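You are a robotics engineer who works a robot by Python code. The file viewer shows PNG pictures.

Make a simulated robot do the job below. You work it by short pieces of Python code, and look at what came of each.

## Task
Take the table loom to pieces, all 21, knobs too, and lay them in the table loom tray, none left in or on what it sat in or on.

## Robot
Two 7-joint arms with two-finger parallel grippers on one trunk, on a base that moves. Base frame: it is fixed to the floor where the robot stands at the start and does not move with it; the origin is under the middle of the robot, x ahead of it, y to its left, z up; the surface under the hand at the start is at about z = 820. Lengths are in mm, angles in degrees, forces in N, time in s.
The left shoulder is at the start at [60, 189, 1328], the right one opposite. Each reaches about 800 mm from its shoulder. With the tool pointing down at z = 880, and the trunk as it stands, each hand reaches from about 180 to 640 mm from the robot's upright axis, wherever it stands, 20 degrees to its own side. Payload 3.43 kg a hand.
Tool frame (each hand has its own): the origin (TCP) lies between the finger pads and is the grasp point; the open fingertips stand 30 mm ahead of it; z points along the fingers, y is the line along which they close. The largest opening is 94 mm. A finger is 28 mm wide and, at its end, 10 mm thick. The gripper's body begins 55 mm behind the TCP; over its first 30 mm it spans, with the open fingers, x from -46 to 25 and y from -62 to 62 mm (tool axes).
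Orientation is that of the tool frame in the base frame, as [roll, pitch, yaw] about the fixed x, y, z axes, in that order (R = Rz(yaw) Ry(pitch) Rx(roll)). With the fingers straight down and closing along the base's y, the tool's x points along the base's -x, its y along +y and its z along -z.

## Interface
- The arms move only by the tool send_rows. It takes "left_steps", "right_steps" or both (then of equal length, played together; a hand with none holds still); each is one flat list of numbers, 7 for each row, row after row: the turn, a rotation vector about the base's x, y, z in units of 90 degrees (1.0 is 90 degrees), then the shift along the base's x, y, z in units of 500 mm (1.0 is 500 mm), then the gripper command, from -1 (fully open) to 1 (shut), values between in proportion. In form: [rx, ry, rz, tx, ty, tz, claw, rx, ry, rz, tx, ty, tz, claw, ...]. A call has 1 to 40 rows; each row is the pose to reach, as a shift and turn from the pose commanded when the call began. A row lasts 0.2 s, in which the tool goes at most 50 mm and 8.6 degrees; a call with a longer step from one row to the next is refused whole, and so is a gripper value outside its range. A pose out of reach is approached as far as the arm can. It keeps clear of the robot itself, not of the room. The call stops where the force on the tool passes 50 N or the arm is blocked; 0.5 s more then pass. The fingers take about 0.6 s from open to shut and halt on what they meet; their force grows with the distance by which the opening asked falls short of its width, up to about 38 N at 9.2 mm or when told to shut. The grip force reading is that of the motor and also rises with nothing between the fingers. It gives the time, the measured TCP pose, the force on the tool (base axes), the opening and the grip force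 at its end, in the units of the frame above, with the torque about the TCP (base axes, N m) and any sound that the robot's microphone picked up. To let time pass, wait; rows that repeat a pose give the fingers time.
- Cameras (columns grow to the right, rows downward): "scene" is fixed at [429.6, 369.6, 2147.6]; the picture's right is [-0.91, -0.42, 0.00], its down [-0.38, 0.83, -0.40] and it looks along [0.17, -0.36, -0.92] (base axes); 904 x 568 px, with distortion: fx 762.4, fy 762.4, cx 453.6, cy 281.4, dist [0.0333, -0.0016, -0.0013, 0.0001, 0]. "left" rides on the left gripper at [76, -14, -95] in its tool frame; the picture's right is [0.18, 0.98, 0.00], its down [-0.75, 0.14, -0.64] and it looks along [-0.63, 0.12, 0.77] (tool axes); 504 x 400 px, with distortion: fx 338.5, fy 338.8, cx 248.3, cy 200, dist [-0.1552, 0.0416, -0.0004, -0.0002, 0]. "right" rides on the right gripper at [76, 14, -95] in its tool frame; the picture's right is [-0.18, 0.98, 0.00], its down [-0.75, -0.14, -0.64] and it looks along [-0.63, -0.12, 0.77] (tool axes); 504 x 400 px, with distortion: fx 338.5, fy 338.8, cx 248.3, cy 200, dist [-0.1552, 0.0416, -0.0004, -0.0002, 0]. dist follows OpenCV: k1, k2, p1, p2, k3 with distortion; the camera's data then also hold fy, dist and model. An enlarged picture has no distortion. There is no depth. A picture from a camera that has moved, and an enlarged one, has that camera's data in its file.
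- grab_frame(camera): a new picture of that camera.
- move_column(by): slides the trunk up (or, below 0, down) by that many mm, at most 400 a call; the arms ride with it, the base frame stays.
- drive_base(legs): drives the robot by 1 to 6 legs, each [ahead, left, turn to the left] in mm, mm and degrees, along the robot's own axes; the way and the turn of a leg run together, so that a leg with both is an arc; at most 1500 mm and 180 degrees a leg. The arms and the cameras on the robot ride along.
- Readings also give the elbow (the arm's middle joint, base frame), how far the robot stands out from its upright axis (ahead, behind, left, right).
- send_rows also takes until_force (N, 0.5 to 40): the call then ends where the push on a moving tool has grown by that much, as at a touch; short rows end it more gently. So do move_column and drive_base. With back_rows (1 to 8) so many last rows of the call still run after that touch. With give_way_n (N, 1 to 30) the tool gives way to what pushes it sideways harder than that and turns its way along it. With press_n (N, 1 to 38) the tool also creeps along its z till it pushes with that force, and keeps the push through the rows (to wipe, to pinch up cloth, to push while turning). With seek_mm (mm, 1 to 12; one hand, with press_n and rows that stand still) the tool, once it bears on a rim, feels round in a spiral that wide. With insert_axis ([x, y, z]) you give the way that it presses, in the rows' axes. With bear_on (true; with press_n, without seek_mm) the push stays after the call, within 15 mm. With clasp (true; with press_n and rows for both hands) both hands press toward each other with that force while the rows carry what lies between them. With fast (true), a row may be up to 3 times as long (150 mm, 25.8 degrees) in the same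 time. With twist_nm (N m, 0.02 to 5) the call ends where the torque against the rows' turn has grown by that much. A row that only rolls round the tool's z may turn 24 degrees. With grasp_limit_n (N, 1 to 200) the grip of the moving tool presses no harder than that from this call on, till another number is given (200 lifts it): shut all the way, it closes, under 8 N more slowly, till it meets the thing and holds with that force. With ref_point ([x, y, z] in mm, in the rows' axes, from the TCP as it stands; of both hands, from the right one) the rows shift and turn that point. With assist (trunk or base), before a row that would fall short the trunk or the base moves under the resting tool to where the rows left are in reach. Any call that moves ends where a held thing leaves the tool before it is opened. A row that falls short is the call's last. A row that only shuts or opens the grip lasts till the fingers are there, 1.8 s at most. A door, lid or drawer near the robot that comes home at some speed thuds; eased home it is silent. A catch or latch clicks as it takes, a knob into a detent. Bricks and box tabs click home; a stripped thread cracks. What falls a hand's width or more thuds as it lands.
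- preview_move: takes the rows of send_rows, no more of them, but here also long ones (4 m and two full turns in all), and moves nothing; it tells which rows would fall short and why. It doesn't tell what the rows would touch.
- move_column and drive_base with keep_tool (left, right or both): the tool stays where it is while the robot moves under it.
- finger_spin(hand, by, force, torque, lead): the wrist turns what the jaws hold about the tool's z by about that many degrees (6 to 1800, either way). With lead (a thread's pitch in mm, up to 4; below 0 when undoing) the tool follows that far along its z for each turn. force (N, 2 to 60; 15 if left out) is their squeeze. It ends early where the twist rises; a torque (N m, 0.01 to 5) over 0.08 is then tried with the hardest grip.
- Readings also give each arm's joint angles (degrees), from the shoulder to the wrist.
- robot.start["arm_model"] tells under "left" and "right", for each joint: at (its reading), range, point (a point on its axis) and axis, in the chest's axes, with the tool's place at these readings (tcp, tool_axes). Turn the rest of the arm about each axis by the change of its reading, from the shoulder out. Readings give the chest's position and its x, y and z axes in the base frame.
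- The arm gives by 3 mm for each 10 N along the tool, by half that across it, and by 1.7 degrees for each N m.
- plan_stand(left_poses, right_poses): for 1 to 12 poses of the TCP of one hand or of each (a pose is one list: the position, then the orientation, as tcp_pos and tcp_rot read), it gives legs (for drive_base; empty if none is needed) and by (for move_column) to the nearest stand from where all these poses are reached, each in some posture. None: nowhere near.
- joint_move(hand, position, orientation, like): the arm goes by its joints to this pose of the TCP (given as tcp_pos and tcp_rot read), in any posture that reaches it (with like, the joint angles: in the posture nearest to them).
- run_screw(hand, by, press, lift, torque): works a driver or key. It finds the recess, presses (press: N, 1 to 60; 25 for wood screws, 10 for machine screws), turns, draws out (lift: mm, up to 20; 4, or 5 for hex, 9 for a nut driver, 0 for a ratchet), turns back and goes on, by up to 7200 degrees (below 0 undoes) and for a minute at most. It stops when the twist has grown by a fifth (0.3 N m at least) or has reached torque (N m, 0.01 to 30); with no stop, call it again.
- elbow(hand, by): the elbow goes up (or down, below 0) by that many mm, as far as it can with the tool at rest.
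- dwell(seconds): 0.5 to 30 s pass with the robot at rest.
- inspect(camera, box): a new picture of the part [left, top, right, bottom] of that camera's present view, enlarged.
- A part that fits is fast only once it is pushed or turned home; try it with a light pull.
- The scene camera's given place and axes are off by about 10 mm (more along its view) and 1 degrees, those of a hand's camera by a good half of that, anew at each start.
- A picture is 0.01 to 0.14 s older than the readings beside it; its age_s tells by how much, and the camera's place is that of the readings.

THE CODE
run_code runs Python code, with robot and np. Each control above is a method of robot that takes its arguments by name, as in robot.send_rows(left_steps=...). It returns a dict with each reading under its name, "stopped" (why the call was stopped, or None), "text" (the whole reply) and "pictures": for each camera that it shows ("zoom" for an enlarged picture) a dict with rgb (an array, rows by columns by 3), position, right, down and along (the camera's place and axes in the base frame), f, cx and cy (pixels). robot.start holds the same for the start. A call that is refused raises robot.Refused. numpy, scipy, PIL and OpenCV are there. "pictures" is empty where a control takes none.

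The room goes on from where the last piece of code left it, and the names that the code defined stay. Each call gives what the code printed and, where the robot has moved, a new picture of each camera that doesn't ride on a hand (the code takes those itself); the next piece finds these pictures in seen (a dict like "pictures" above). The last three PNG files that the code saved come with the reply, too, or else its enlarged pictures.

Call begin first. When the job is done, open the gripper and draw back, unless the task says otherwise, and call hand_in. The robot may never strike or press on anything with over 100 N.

Request:
begin()

```text
The code runs in /workdir/runs/start0.
time_s: 0.0
left_tcp_pos: [410.5, 48.2, 1088.9]
left_tcp_rot: [179.9, -0.1, 180.0]
left_contact_force: [0.5, 0.1, -0.5]
left_torque: [0.0, 0.01, -0.01]
left_gripper_width: 93.8
left_grasp_force: 0.1
left_joint angles: [-21.8, 31.8, 22.6, 101.2, 0.0, 24.4, 21.8]
left_elbow: [276.0, 101.1, 1525.7]
right_tcp_pos: [340.9, -235.6, 1144.2]
right_tcp_rot: [-180.0, -0.1, -179.9]
right_contact_force: [-0.1, 0.0, 0.1]
right_torque: [0.0, -0.02, 0.02]
right_gripper_width: 93.9
right_grasp_force: 0.1
right_joint angles: [9.3, 13.3, 22.1, 124.4, 0.0, 20.2, -9.3]
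right_elbow: [213.7, -211.4, 1592.6]
trunk travel left (down, up): [-900.0, 90.0]
robot x, y, heading: [2.1, 4.1, -0.1]
stands out: [463.0, 230.0, 273.0, 297.0]
chest position: [2.0, -0.9, 1327.1]
chest axes: [[1.0, 0.0, -0.0015], [0.0, 1.0, 0.0006], [0.0015, -0.0006, 1.0]]
at 0 s; pictures: scene
```

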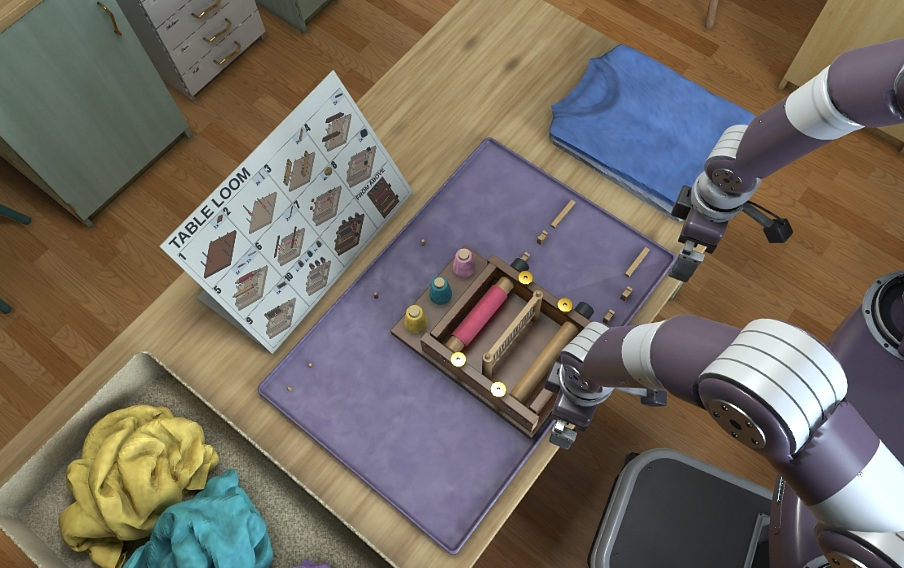

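```python
print(robot.start.keys())
print(robot.start['text'] if 'text' in robot.start else '')
print(robot.start['arm_model'])
r=robot.inspect(camera='scene', box=[150,60,420,360])
r=robot.inspect(camera='scene', box=[380,220,660,450])
print(r['pictures']['zoom']['rgb'].shape)
print({k:v for k,v in r['pictures']['zoom'].items() if k!='rgb'})
```

```text
dict_keys(['stopped', 'text', 'time_s', 'left_tcp_pos', 'left_tcp_rot', 'left_contact_force', 'left_torque', 'left_gripper_width', 'left_grasp_force', 'left_joint angles', 'left_elbow', 'right_tcp_pos', 'right_tcp_rot', 'right_contact_force', 'right_torque', 'right_gripper_width', 'right_grasp_force', 'right_joint angles', 'right_elbow', 'trunk travel left (down, up)', 'robot x, y, heading', 'stands out', 'chest position', 'chest axes', 'pictures', 'arm_model'])
time_s: 0.0
left_tcp_pos: [410.5, 48.2, 1088.9]
left_tcp_rot: [179.9, -0.1, 180.0]
left_contact_force: [0.5, 0.1, -0.5]
left_torque: [0.0, 0.01, -0.01]
left_gripper_width: 93.8
left_grasp_force: 0.1
left_joint angles: [-21.8, 31.8, 22.6, 101.2, 0.0, 24.4, 21.8]
left_elbow: [276.0, 101.1, 1525.7]
right_tcp_pos: [340.9, -235.6, 1144.2]
right_tcp_rot: [-180.0, -0.1, -179.9]
right_contact_force: [-0.1, 0.0, 0.1]
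right_torque: [0.0, -0.02, 0.02]
right_gripper_width: 93.9
right_grasp_force: 0.1
right_joint angles: [9.3, 13.3, 22.1, 124.4, 0.0, 20.2, -9.3]
right_elbow: [213.7, -211.4, 1592.6]
trunk travel left (down, up): [-900.0, 90.0]
robot x, y, heading: [2.1, 4.1, -0.1]
stands out: [463.0, 230.0, 273.0, 297.0]
chest position: [2.0, -0.9, 1327.1]
chest axes: [[1.0, 0.0, -0.0015], [0.0, 1.0, 0.0006], [0.0015, -0.0006, 1.0]]
{'left': {'at': [-21.83, 31.78, 22.58, 101.19, -0.03, 24.43, 21.85], 'range': [[-129.0, 129.0], [-18.0, 155.0], [-26.0, 95.0], [2.0, 147.0], [-164.0, 164.0], [-115.0, 55.0], [-172.0, 172.0]], 'point': [[58.2, 189.5, -99.6], [58.0, 189.6, 0.4], [135.5, 158.6, 135.5], [273.9, 103.1, 200.0], [336.5, 78.1, 135.7], [407.5, 49.6, -31.6], [407.6, 49.6, -101.6]], 'axis': [[-0.0015, 0.0006, 1.0], [0.3718, 0.9283, 0.0], [0.3718, 0.9283, 0.0], [0.3718, 0.9283, 0.0], [-0.3856, 0.1544, 0.9097], [0.3722, 0.9281, 0.0002], [-0.002, 0.0006, 1.0]], 'slides': [False, False, False, False, False, False, False], 'tcp': [407.9, 49.5, -236.6], 'tool_axes': [[-1.0, 0.0001, -0.002], [0.0001, 1.0, -0.0006], [0.002, -0.0006, -1.0]]}, 'right': {'at': [9.29, 13.26, 22.15, 124.37, 0.0, 20.19, -9.29], 'range': [[-129.0, 129.0], [-18.0, 155.0], [-26.0, 95.0], [2.0, 147.0], [-164.0, 164.0], [-115.0, 55.0], [-172.0, 172.0]], 'point': [[58.2, -188.1, -99.4], [58.0, -188.1, 0.6], [93.7, -193.8, 155.2], [212.2, -213.2, 264.7], [274.0, -223.3, 195.6], [337.0, -233.7, 23.1], [337.1, -233.7, -46.9]], 'axis': [[0.0015, -0.0006, -1.0], [0.1614, 0.9869, -0.0003], [0.1614, 0.9869, -0.0003], [0.1614, 0.9869, -0.0003], [0.3426, -0.0563, -0.9378], [0.1614, 0.9869, -0.0003], [0.002, -0.0007, -1.0]], 'slides': [False, False, False, False, False, False, False], 'tcp': [337.4, -233.8, -181.9], 'tool_axes': [[-1.0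, 0.0, -0.002], [0.0, 1.0, -0.0007], [0.002, -0.0007, -1.0]]}}
(571, 904, 3)
{'position': array([ 429.6,  369.6, 2147.6]), 'right': array([-0.908 , -0.4189,  0.    ]), 'down': array([-0.3847,  0.8338, -0.3958]), 'along': array([ 0.1658, -0.3594, -0.9183]), 'f': 1893.0, 'cx': 287.7, 'cy': 152.3, 'age_s': 0.118}
at 0 s; pictures: 002_zoom.png, 003_zoom.png
```

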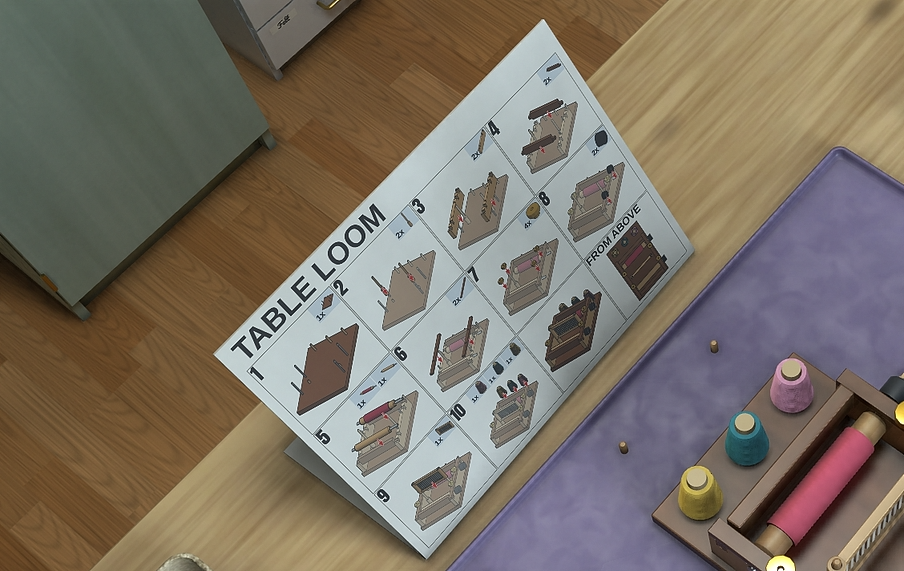

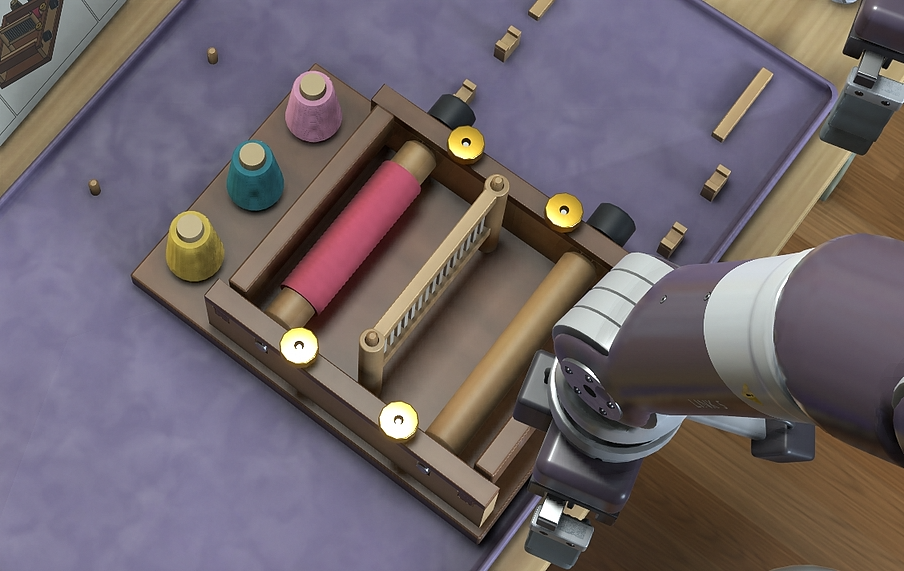

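```python
import cv2, os
from PIL import Image
def save(name,img):
    Image.fromarray(np.ascontiguousarray(img)).save(name)
r=robot.inspect(camera='scene', box=[155,65,415,355])
# tiles
def tile(box):
    p=robot.inspect(camera='scene', box=box)['pictures']['zoom']; return p
from scipy.spatial.transform import Rotation as Rot
def ray(p,u,v):
    if 'dist' in p and p['dist'] is not None and np.any(np.array(p['dist'])!=0):
        K=np.array([[p['f'],0,p['cx']],[0,p.get('fy',p['f']),p['cy']],[0,0,1]])
        x,y=cv2.undistortPoints(np.array([[[u,v]]],float),K,np.array(p['dist'],float))[0,0]
    else:
        x=(u-p['cx'])/p['f']; y=(v-p['cy'])/p.get('fy',p['f'])
    d=np.array(p['along'])+x*np.array(p['right'])+y*np.array(p['down'])
    return np.array(p['position'],float),d/np.linalg.norm(d)
def onz(p,u,v,z):
    o,d=ray(p,u,v); return o+d*(z-o[2])/d[2]
def proj(p,P):
    P=np.atleast_2d(np.array(P,float))-p['position']
    c=np.stack([P@p['right'],P@p['down'],P@p['along']],1)
    K=np.array([[p['f'],0,p['cx']],[0,p.get('fy',p['f']),p['cy']],[0,0,1]])
    dist=np.array(p.get('dist',[0]*5) if p.get('dist') is not None else [0]*5,float)
    x=c[:,0]/c[:,2]; y=c[:,1]/c[:,2]; r2=x*x+y*y
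    k1,k2,p1,p2,k3=dist
    f=1+k1*r2+k2*r2*r2+k3*r2**3
    xd=x*f+2*p1*x*y+p2*(r2+2*x*x); yd=y*f+p1*(r2+2*y*y)+2*p2*x*y
    return np.stack([K[0,0]*xd+K[0,2],K[1,1]*yd+K[1,2]],1)
S0=robot.start['pictures']['scene']
print({k:v for k,v in S0.items() if k!='rgb'})
for n,(u,v) in dict(c1=(488,138),c2=(259,390),c3=(453,555),c4=(676,256),b1=(391,330),b2=(478,250),b3=(531,439)).items():
    print(n,onz(S0,u,v,820).round())
for n,(u,v) in dict(s1=(161,245),s2=(333,71),s3=(412,192),s4=(273,352)).items(): print(n,onz(S0,u,v,820).round())
L=robot.grab_frame(camera='left')['pictures']['left']; R=robot.grab_frame(camera='right')['pictures']['right']
save('l.png',L['rgb']); save('r.png',R['rgb'])
print({k:v for k,v in L.items() if k!='rgb'})
```

```text
{'position': array([ 429.6,  369.6, 2147.6]), 'right': array([-0.908 , -0.4189,  0.    ]), 'down': array([-0.3847,  0.8338, -0.3958]), 'along': array([ 0.1658, -0.3594, -0.9183]), 'f': 762.4, 'cx': 453.6, 'cy': 281.4, 'fy': 762.4, 'dist': array([ 0.0333, -0.0016, -0.0013,  0.0001,  0.    ]), 'model': 'radial', 'age_s': 0.118}
c1 [ 740. -472.  820.]
c2 [896. 187. 820.]
c3 [466. 294. 820.]
c4 [ 304. -377.  820.]
b1 [733. -13. 820.]
b2 [ 654. -230.  820.]
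b3 [422.  65. 820.]
s1 [1213.   17.  820.]
s2 [1109. -487.  820.]
s3 [ 826. -292.  820.]
s4 [909. 115. 820.]
{'position': array([ 335.8,   33.7, 1183.5]), 'right': array([-0.1831,  0.9831,  0.0012]), 'down': array([0.7531, 0.1395, 0.6429]), 'along': array([ 0.6318,  0.1185, -0.7659]), 'f': 338.5, 'cx': 248.3, 'cy': 200.0, 'fy': 338.8, 'dist': array([-0.1552,  0.0416, -0.0004, -0.0002,  0.    ]), 'model': 'radial', 'age_s': 0.044}
at 0 s; pictures: l.png, r.png
```

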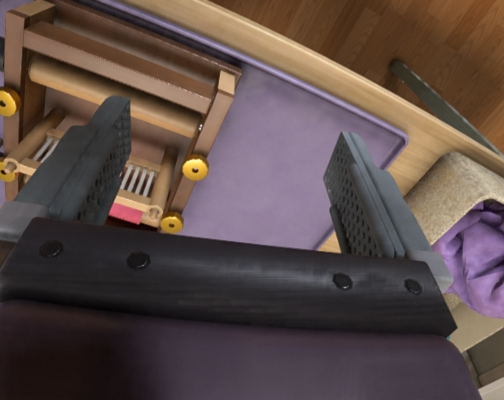

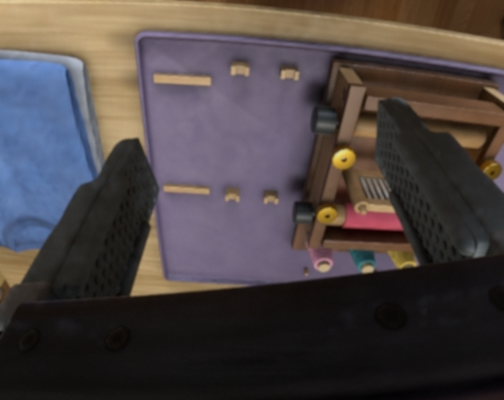

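```python
def undist_px(p,u,v):
    o,d=ray(p,u,v); return d
corn=[(161,245),(333,71),(412,192),(273,352)]
dirs=[undist_px(S0,*c) for c in corn]
W,H=1800,1200
out=np.zeros((H,W,3),np.float32); wt=np.zeros((H,W),np.float32)
tiles=[]
for x0 in (155,240,320):
    for y0 in (65,135,205,275):
        p=robot.inspect(camera='scene', box=[x0,y0,x0+135,y0+85])['pictures']['zoom']
        tiles.append(p)
        src=np.float32([proj(p,S0['position']+d*1000)[0] for d in dirs])
        Hm=cv2.getPerspectiveTransform(src,np.float32([[0,0],[W,0],[W,H],[0,H]]))
        h,w=p['rgb'].shape[:2]
        m=np.zeros((h,w),np.float32); m[3:-3,3:-3]=1; m=cv2.distanceTransform(m.astype(np.uint8),cv2.DIST_L2,3)
        a=cv2.warpPerspective(p['rgb'].astype(np.float32),Hm,(W,H),flags=cv2.INTER_CUBIC); mm=cv2.warpPerspective(m,Hm,(W,H))**4
        out+=a*mm[...,None]; wt+=mm
sheet=(out/np.maximum(wt,1e-6)[...,None]).clip(0,255).astype(np.uint8)
save('sheet.png',sheet)
save('sheetA.png',cv2.resize(sheet[150:850,0:950],None,fx=1.6,fy=1.6,interpolation=cv2.INTER_CUBIC))
save('sheetB.png',cv2.resize(sheet[150:850,850:],None,fx=1.6,fy=1.6,interpolation=cv2.INTER_CUBIC))
```

```text
at 0 s; pictures: sheet.png, sheetA.png, sheetB.png
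```

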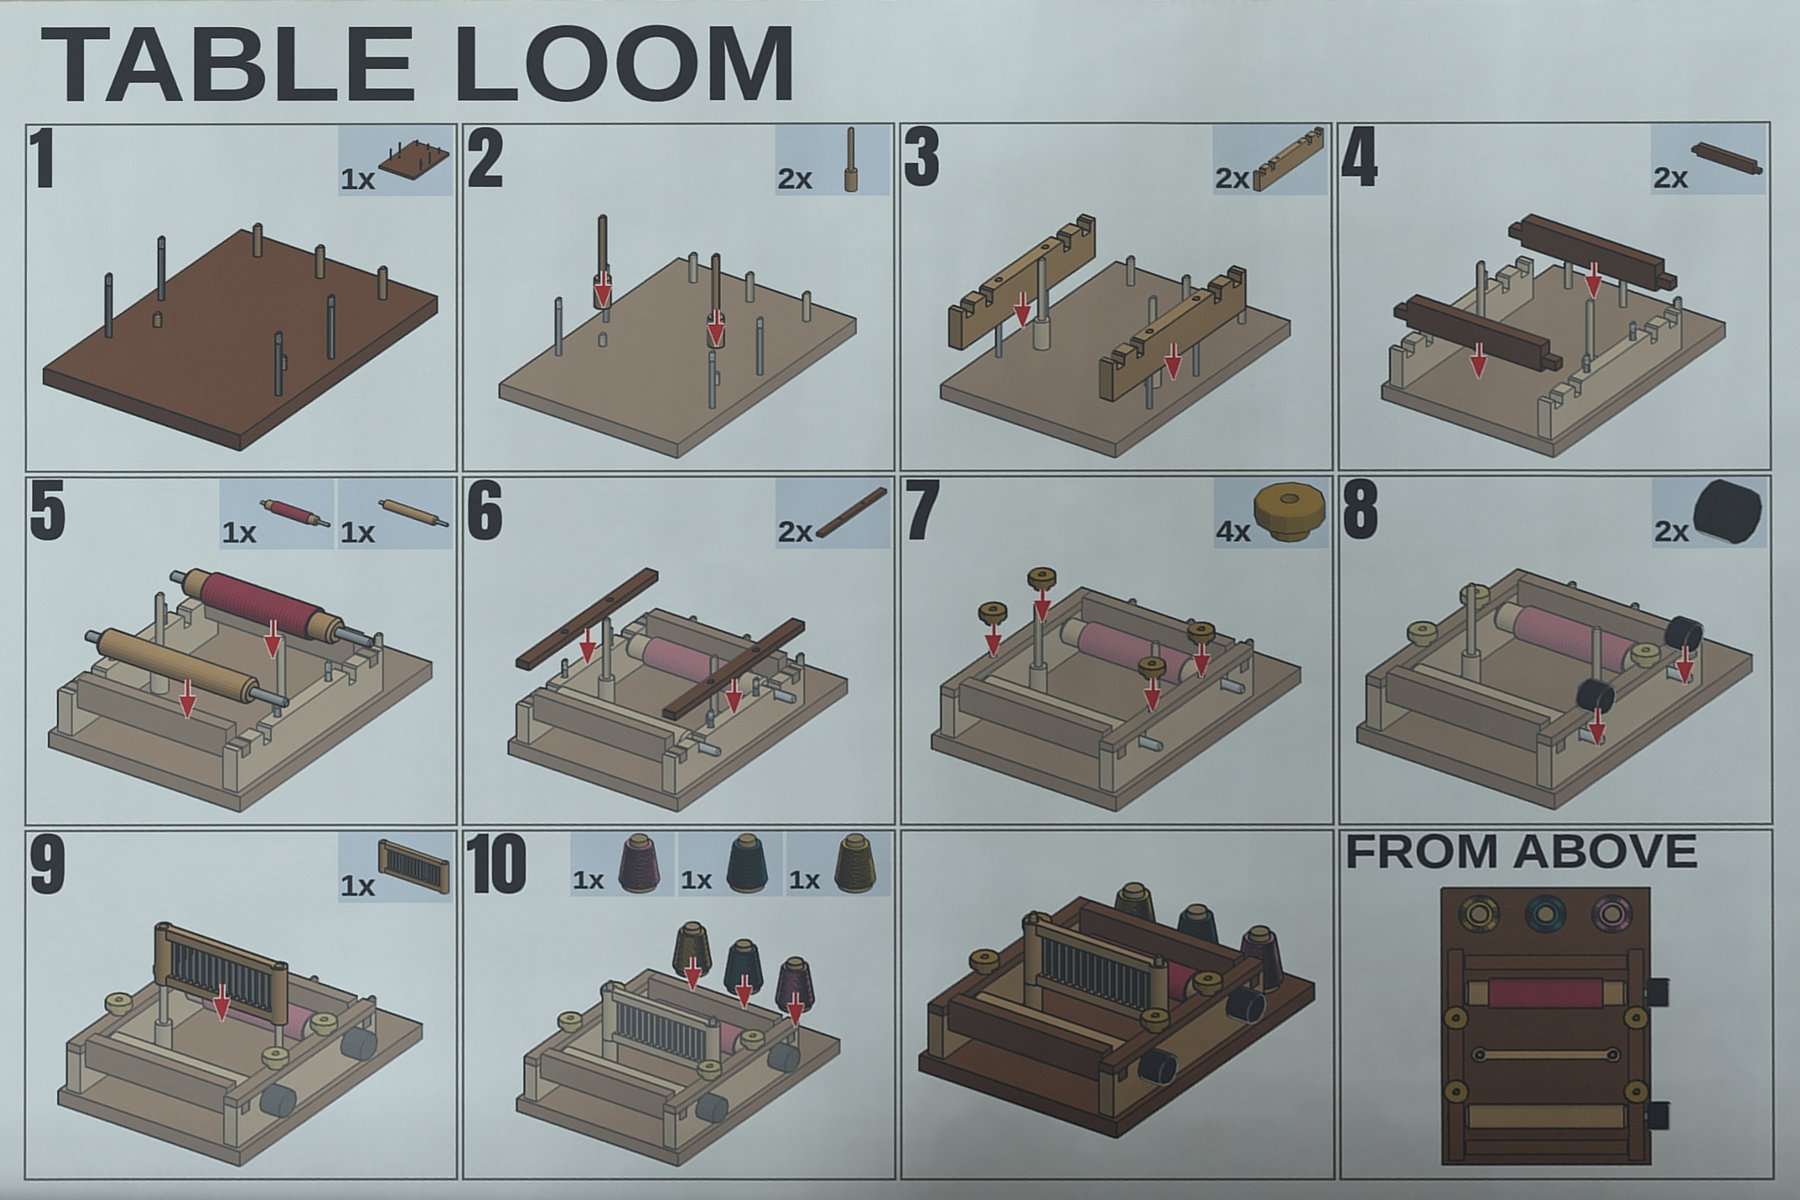

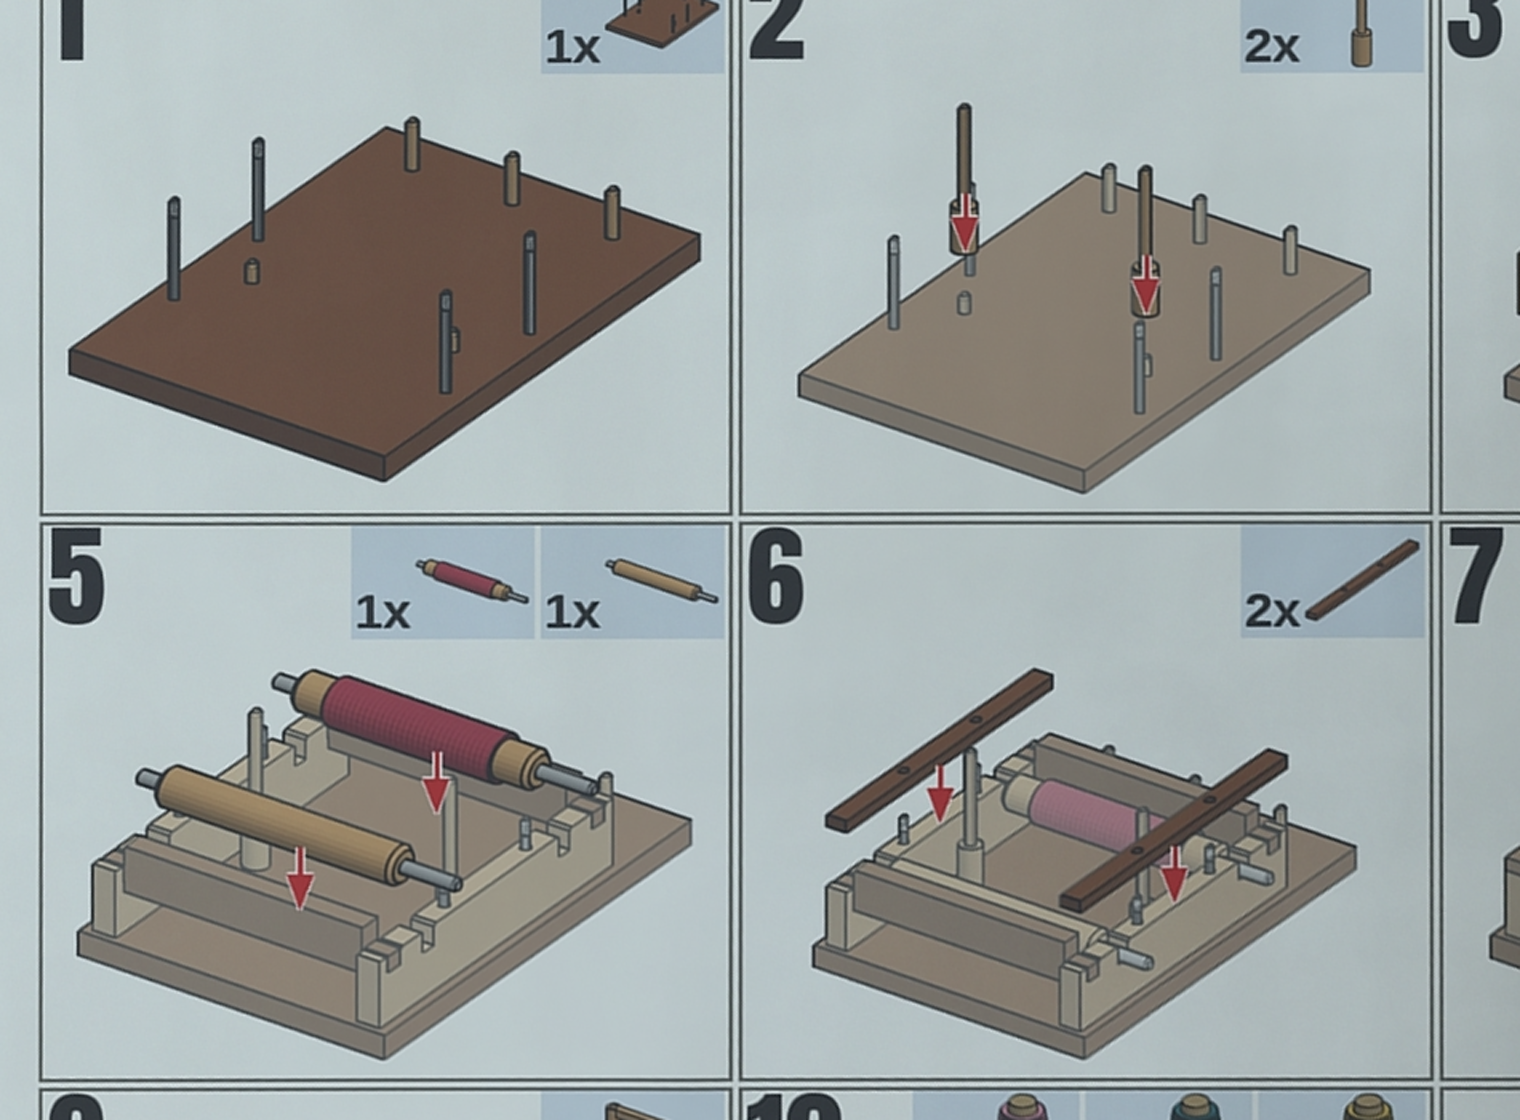

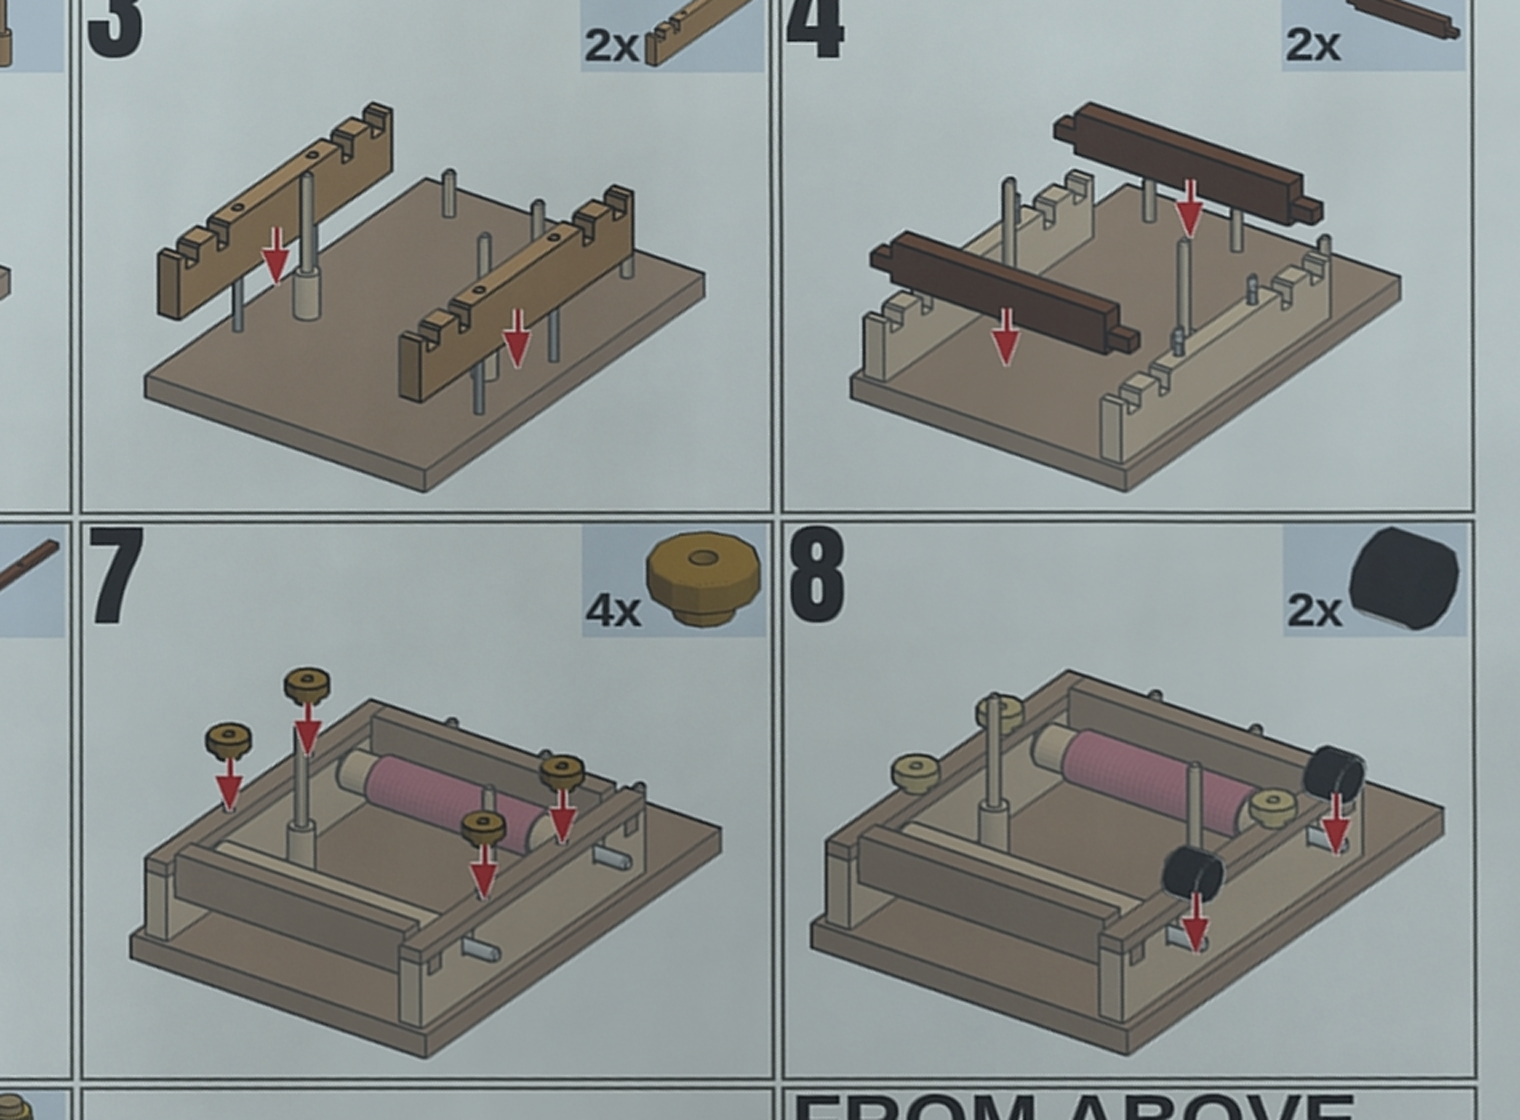

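```python
import time
ST={'r':robot.start}
GR={'left':-1.0,'right':-1.0}
def claw(w): return float(np.clip(1-2*w/94.0,-1,1))
def upd(r):
    if 'left_tcp_pos' in r: ST['r']=r
    return r
def pose(h):
    r=ST['r']; return np.array(r[h+'_tcp_pos'],float), Rot.from_euler('xyz',r[h+'_tcp_rot'],degrees=True)
def Rdown(yaw,tilt=0,roll=0):
    # yaw 0: tool x = -X base (camera toward robot), closing along base y
    return Rot.from_euler('z',yaw,degrees=True)*Rot.from_euler('y',-tilt,degrees=True)*Rot.from_euler('x',roll,degrees=True)*Rot.from_euler('xyz',[180,0,180],degrees=True)
def show(h,r=None):
    r=r or ST['r']
    print(h,'t',r['time_s'],'pos',r[h+'_tcp_pos'],'rot',r[h+'_tcp_rot'],'F',r[h+'_contact_force'],'T',r[h+'_torque'],'w',r[h+'_gripper_width'],'g',r[h+'_grasp_force'],'stop',r['stopped'], extra(r))
KNOWN=set(robot.start.keys())
def extra(r):
    return {k:v for k,v in r.items() if k not in KNOWN}
def mkrows(h,wps,step=40,astep=7.5,g=None):
    p0,R0=pose(h); rows=[]; pc,Rc=p0,R0
    g=GR[h] if g is None else g
    for (p,R) in wps:
        p=pc if p is None else np.array(p,float); R=Rc if R is None else R
        dv=(R*Rc.inv()).as_rotvec()
        n=int(max(1,np.ceil(np.linalg.norm(p-pc)/step),np.ceil(np.degrees(np.linalg.norm(dv))/astep)))
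        for i in range(1,n+1):
            pi=pc+(p-pc)*i/n; Ri=Rot.from_rotvec(dv*i/n)*Rc
            rows.append(list((Ri*R0.inv()).as_rotvec()/(np.pi/2))+list((pi-p0)/500)+[g])
        pc,Rc=p,R
    return rows
def send(h,rows,**kw):
    flat=[float(x) for r in rows for x in r]
    return upd(robot.send_rows(**{h+'_steps':flat},**kw))
def prev(h,p,R=None):
    rows=mkrows(h,[(p,R)],step=45,astep=8)
    r=robot.preview_move(**{h+'_steps':[float(x) for r in rows[:40] for x in r]}); return r['text']
def move(h,p=None,R=None,step=40,astep=7.5,w=None,v=True,**kw):
    if w is not None: GR[h]=claw(w)
    p0,R0=pose(h)
    p=p0 if p is None else np.array(p,float); R=R0 if R is None else R
    while True:
        rows=mkrows(h,[(p,R)],step,astep)
        r=send(h,rows[:40],**kw)
        if len(rows)<=40 or r['stopped']: break
    if v: show(h)
    return r
def rel(h,d,step=40,n=None,v=True,hold=0,**kw):
    d=np.array(d,float); n=n or int(max(1,np.ceil(np.linalg.norm(d)/step)))
    rows=[[0,0,0]+list(d*i/n/500)+[GR[h]] for i in range(1,n+1)]
    rows+= [rows[-1]]*hold
    r=send(h,rows,**kw)
    if v: show(h)
    return r
def grip(h,w,n=2,v=True,**kw):
    GR[h]=claw(w); r=send(h,[[0]*6+[GR[h]]]*n,**kw)
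    if v: show(h)
    return r
def pic(c,name=None,flip=True,scale=1):
    p=robot.grab_frame(camera=c)['pictures'][c]
    if c!='scene': p['tcp']=pose(c)
    if name:
        im=p['rgb']
        if scale!=1: im=cv2.resize(im,None,fx=scale,fy=scale,interpolation=cv2.INTER_CUBIC)
        save(name,im)
    return p
def zoom(c,box,name=None):
    p=robot.inspect(camera=c,box=[int(b) for b in box])['pictures']['zoom']
    if c!='scene': p['tcp']=pose(c)
    if name: save(name,p['rgb'])
    return p
print(prev('left',[260,400,1120],Rdown(30)))
r=move('left',[260,400,1120],Rdown(30)); print(r['text'])
```

```text
every row is in reach
left t 2.5 pos [260.5, 402.2, 1121.2] rot [-179.2, 0.1, -150.0] F [-0.6, -0.1, -1.3] T [-0.03, -0.01, 0.04] w 93.8 g 0.1 stop None {"left joints allow a turn about the tool's z of": [150.0, -190.0]}
time_s: 2.5
left_tcp_pos: [260.5, 402.2, 1121.2]
left_tcp_rot: [-179.2, 0.1, -150.0]
left_contact_force: [-0.6, -0.1, -1.3]
left_torque: [-0.03, -0.01, 0.04]
left_gripper_width: 93.8
left_grasp_force: 0.1
left_joint angles: [47.3, 15.3, 27.7, 119.1, 2.1, 18.0, -19.2]
left_elbow: [178.4, 316.1, 1572.9]
right_tcp_pos: [340.6, -233.8, 1144.3]
right_tcp_rot: [-180.0, -0.1, -179.9]
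right_contact_force: [-0.3, 0.3, -0.3]
right_torque: [-0.01, 0.02, 0.01]
right_gripper_width: 93.9
right_grasp_force: 0.0
right_joint angles: [9.3, 13.4, 22.1, 124.2, 0.1, 20.4, -9.5]
right_elbow: [213.7, -211.4, 1592.6]
left joints allow a turn about the tool's z of: [150.0, -190.0]
trunk travel left (down, up): [-900.0, 90.0]
robot x, y, heading: [2.1, 4.1, -0.1]
stands out: [387.0, 230.0, 464.0, 295.0]
chest position: [1.2, 1.9, 1328.4]
chest axes: [[1.0, -0.0001, -0.0006], [0.0001, 1.0, -0.0012], [0.0006, 0.0012, 1.0]]
at 2 s; pictures: scene
```

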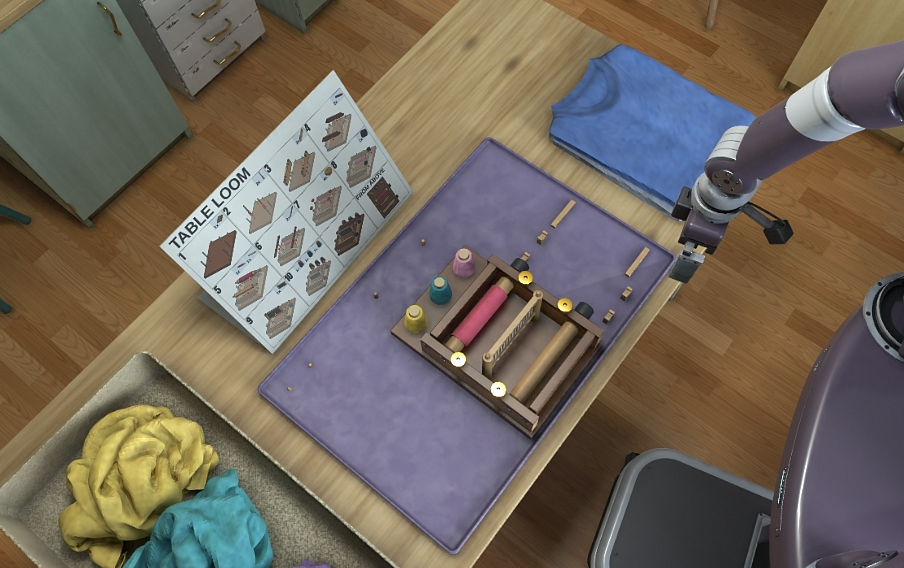

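```python
def scene_tiles(x0=240,x1=690,y0=125,y1=568,w=180,h=113):
    T=[]
    for x in np.linspace(x0,x1-w,int(np.ceil((x1-x0-w)/(w*0.9)))+1):
        for y in np.linspace(y0,y1-h,int(np.ceil((y1-y0-h)/(h*0.9)))+1):
            T.append(zoom('scene',[x,y,x+w,y+h]))
    return T
TH=np.radians(-13.2); O=np.array([600.,-92.])
def l2b(a,b,z=None):
    c,s=np.cos(TH),np.sin(TH); p=[O[0]+c*a-s*b,O[1]+s*a+c*b]
    return np.array(p if z is None else p+[z])
def b2l(P):
    c,s=np.cos(TH),np.sin(TH); d=np.array(P[:2])-O
    return np.array([c*d[0]+s*d[1],-s*d[0]+c*d[1]]+list(P[2:]))
def ortho(T,z,ar=(-260,260),br=(-380,380),s=2.0,grid=50,name=None):
    A=np.arange(ar[1],ar[0],-1/s); B=np.arange(br[1],br[0],-1/s)
    aa,bb=np.meshgrid(A,B,indexing='ij'); P=l2b(aa.ravel(),bb.ravel()).T
    P=np.c_[P,np.full(len(P),z)]
    out=np.zeros(aa.shape+(3,),np.float32); wt=np.zeros(aa.shape,np.float32)
    for p in T:
        uv=proj(p,P).reshape(aa.shape+(2,)).astype(np.float32)
        h,w=p['rgb'].shape[:2]
        m=np.zeros((h,w),np.uint8); m[2:-2,2:-2]=1; m=cv2.distanceTransform(m,cv2.DIST_L2,3)
        mm=cv2.remap(m,uv[...,0],uv[...,1],cv2.INTER_LINEAR)**3
        out+=cv2.remap(p['rgb'].astype(np.float32),uv[...,0],uv[...,1],cv2.INTER_CUBIC)*mm[...,None]; wt+=mm
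    im=(out/np.maximum(wt,1e-6)[...,None]).clip(0,255).astype(np.uint8).copy()
    if grid:
        ov=im.copy()
        for a in range(int(np.ceil(ar[0]/grid))*grid,int(ar[1])+1,grid):
            y=int(round((ar[1]-a)*s)); cv2.line(ov,(0,y),(im.shape[1],y),(255,255,255),1); cv2.putText(im,str(a),(2,y-2),0,0.45,(0,255,0),1); cv2.putText(ov,str(a),(2,y-2),0,0.45,(0,255,0),1)
        for b in range(int(np.ceil(br[0]/grid))*grid,int(br[1])+1,grid):
            x=int(round((br[1]-b)*s)); cv2.line(ov,(x,0),(x,im.shape[0]),(255,255,255),1); cv2.putText(im,str(b),(x+2,12),0,0.45,(0,255,0),1); cv2.putText(ov,str(b),(x+2,12),0,0.45,(0,255,0),1)
        im=cv2.addWeighted(im,0.75,ov,0.25,0)
    if name: save(name,im)
    return im
T0=scene_tiles(); print(len(T0))
ortho(T0,822,name='o.png')
Z1=zoom('scene',[420,240,620,440],'z1.png'); Z2=zoom('scene',[505,190,680,330],'z2.png')
```

```text
15
at 2 s; pictures: o.png, z1.png, z2.png
```

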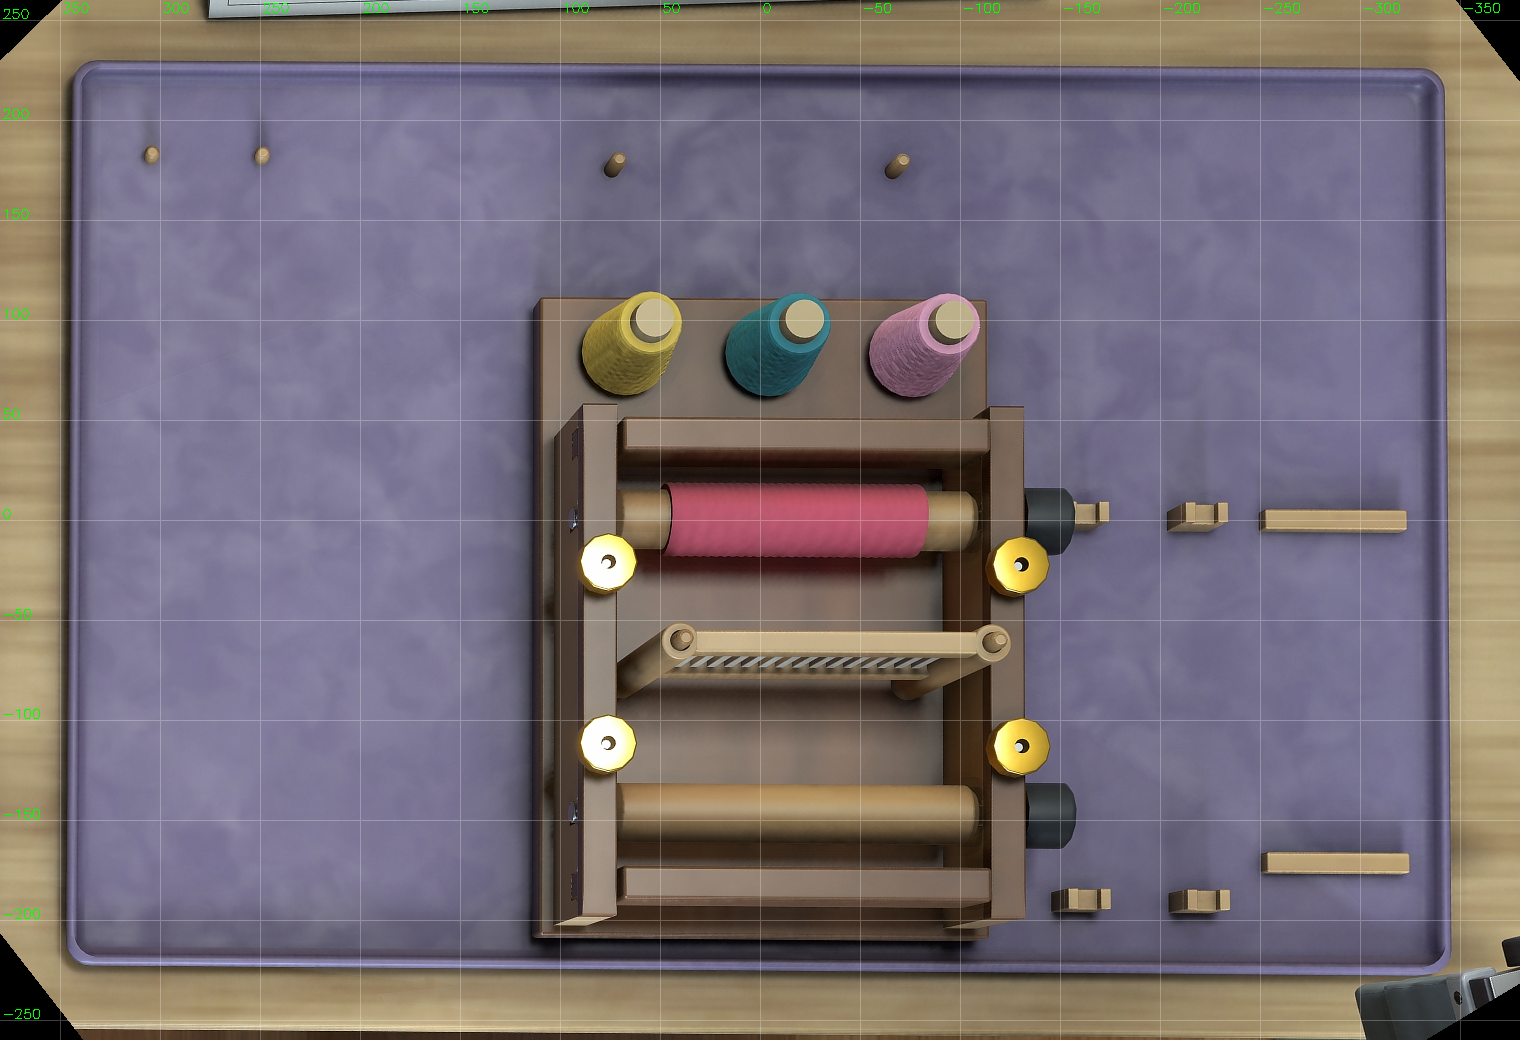

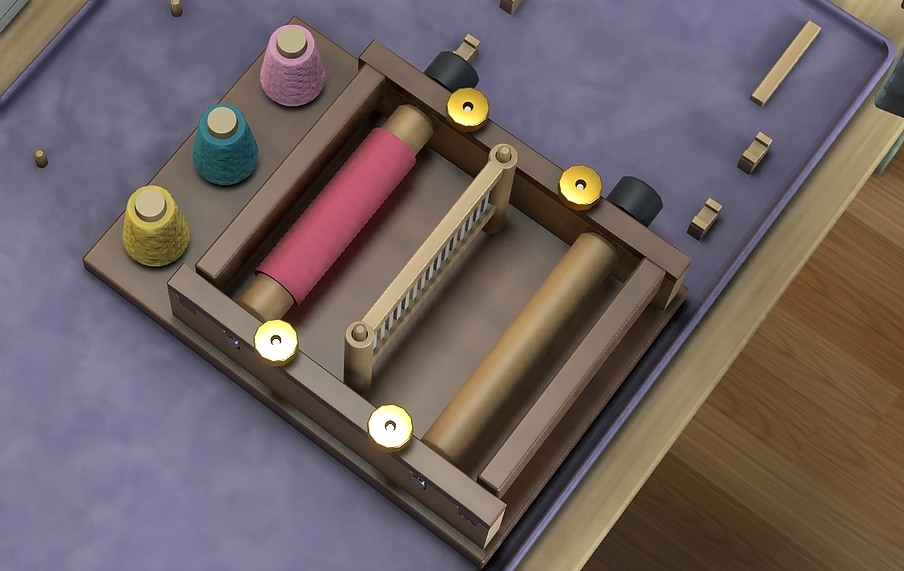

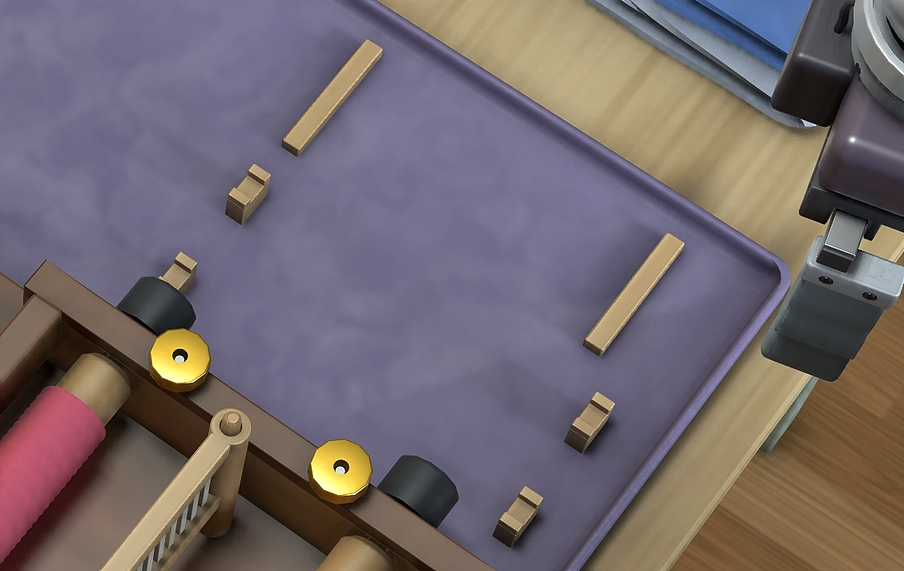

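```python
for z in (250,300,350): print(z,onz(S0,640,452,z).round(),onz(S0,592,560,z).round(),onz(S0,770,490,z).round(), b2l(onz(S0,592,560,z)).round())
print('robot in loom frame',b2l([2,4]))
def P6(p,R): return [float(x) for x in p]+[float(x) for x in R.as_euler('xyz',degrees=True)]
Y=-13.2
print(robot.plan_stand(left_poses=[P6(l2b(180,300,930),Rdown(Y)),P6(l2b(180,250,930),Rdown(Y)),P6(l2b(-170,250,860),Rdown(Y)),P6(l2b(-90,70,1050),Rdown(Y))])['text'])
print(robot.plan_stand(left_poses=[P6(l2b(80,70,880),Rdown(Y)),P6(l2b(80,0,880),Rdown(Y)),P6(l2b(-170,250,860),Rdown(Y)),P6(l2b(-90,70,1050),Rdown(Y))],right_poses=[P6(l2b(80,-70,880),Rdown(Y)),P6(l2b(150,-250,860),Rdown(Y)),P6(l2b(-170,-130,880),Rdown(Y+90))])['text'])
print(robot.plan_stand(right_poses=[P6(l2b(175,0,900),Rdown(Y+90)),P6(l2b(-90,0,1050),Rdown(Y+90))])['text'])
pic('left','l.png',scale=2); pic('right','r.png',scale=2)
```

```text
250 [ 163. -150.  250.] [183. 135. 250.] [-149. -195.  250.] [-458.  125.  250.]
300 [ 170. -136.  300.] [189. 141. 300.] [-134. -180.  300.] [-453.  133.  300.]
350 [ 177. -122.  350.] [196. 147. 350.] [-119. -165.  350.] [-448.  140.  350.]
robot in loom frame [-604.12186745  -43.09024565]
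legs: [[300.0, -75.0, 0.0]]
by: -100.0
legs: [[225.0, -75.0, 0.0], [0.0, 0.0, -15.0]]
by: -100.0
legs: [[225.0, 0.0, 0.0], [0.0, 0.0, 15.0]]
by: -100.0
at 2 s; pictures: scene, l.png, r.png
```

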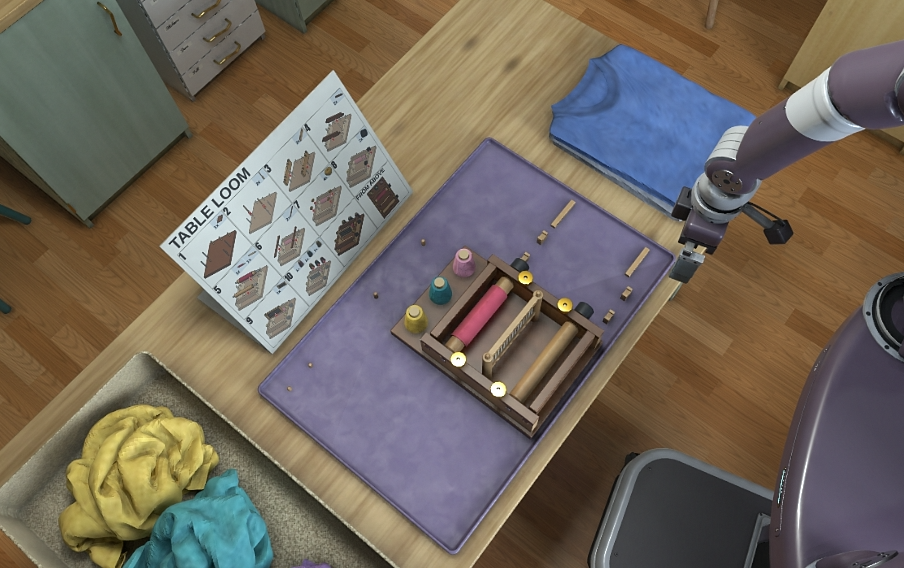

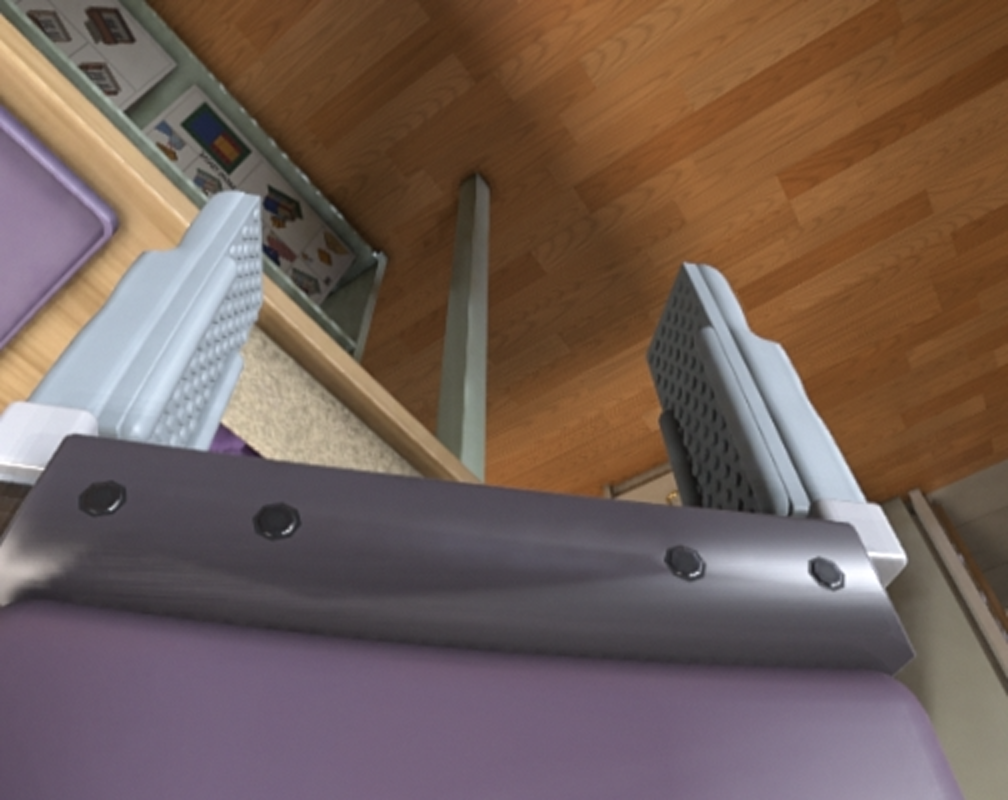

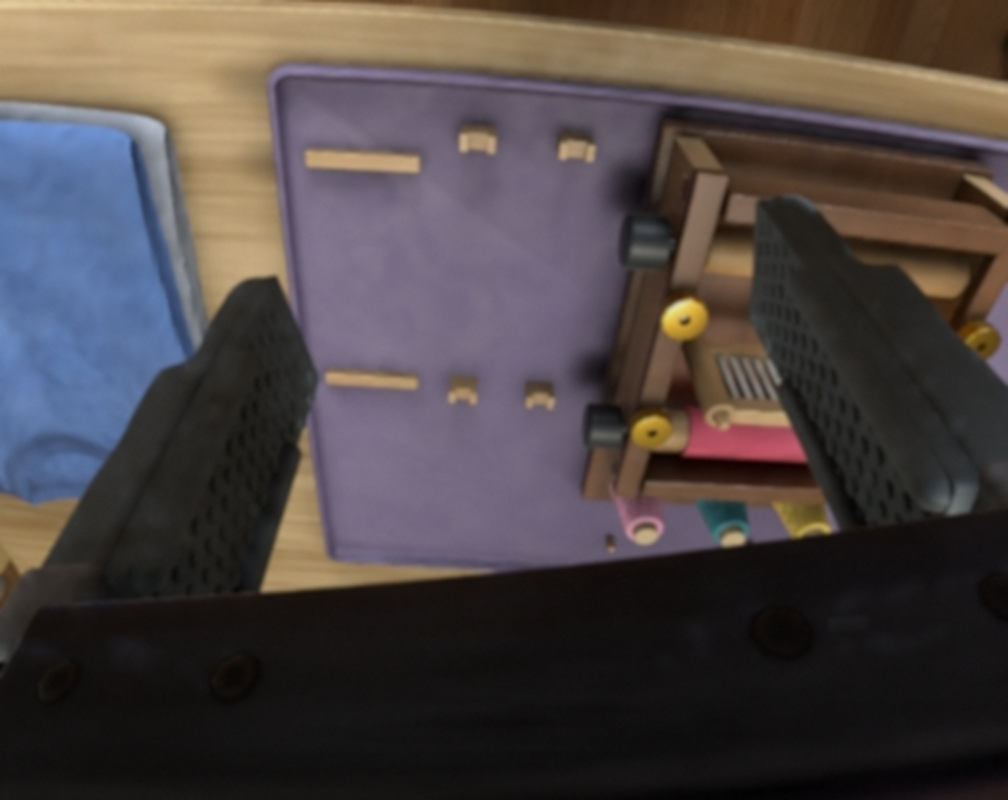

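```python
A1=pic('left')
print(prev('left',[200,420,950],Rdown(-40,20)))
r=move('left',[200,420,950],Rdown(-40,20))
A2=pic('left'); save('l.png',cv2.resize(A2['rgb'][::-1,::-1],None,fx=2,fy=2,interpolation=cv2.INTER_CUBIC))
```

```text
every row is in reach
left t 5.0 pos [201.4, 419.0, 951.1] rot [179.4, 20.2, 139.9] F [0.3, 0.7, -0.6] T [0.02, -0.01, 0.03] w 93.8 g 0.1 stop None {"left joints allow a turn about the tool's z of": [20.0, -360.0]}
at 5 s; pictures: scene, l.png
```

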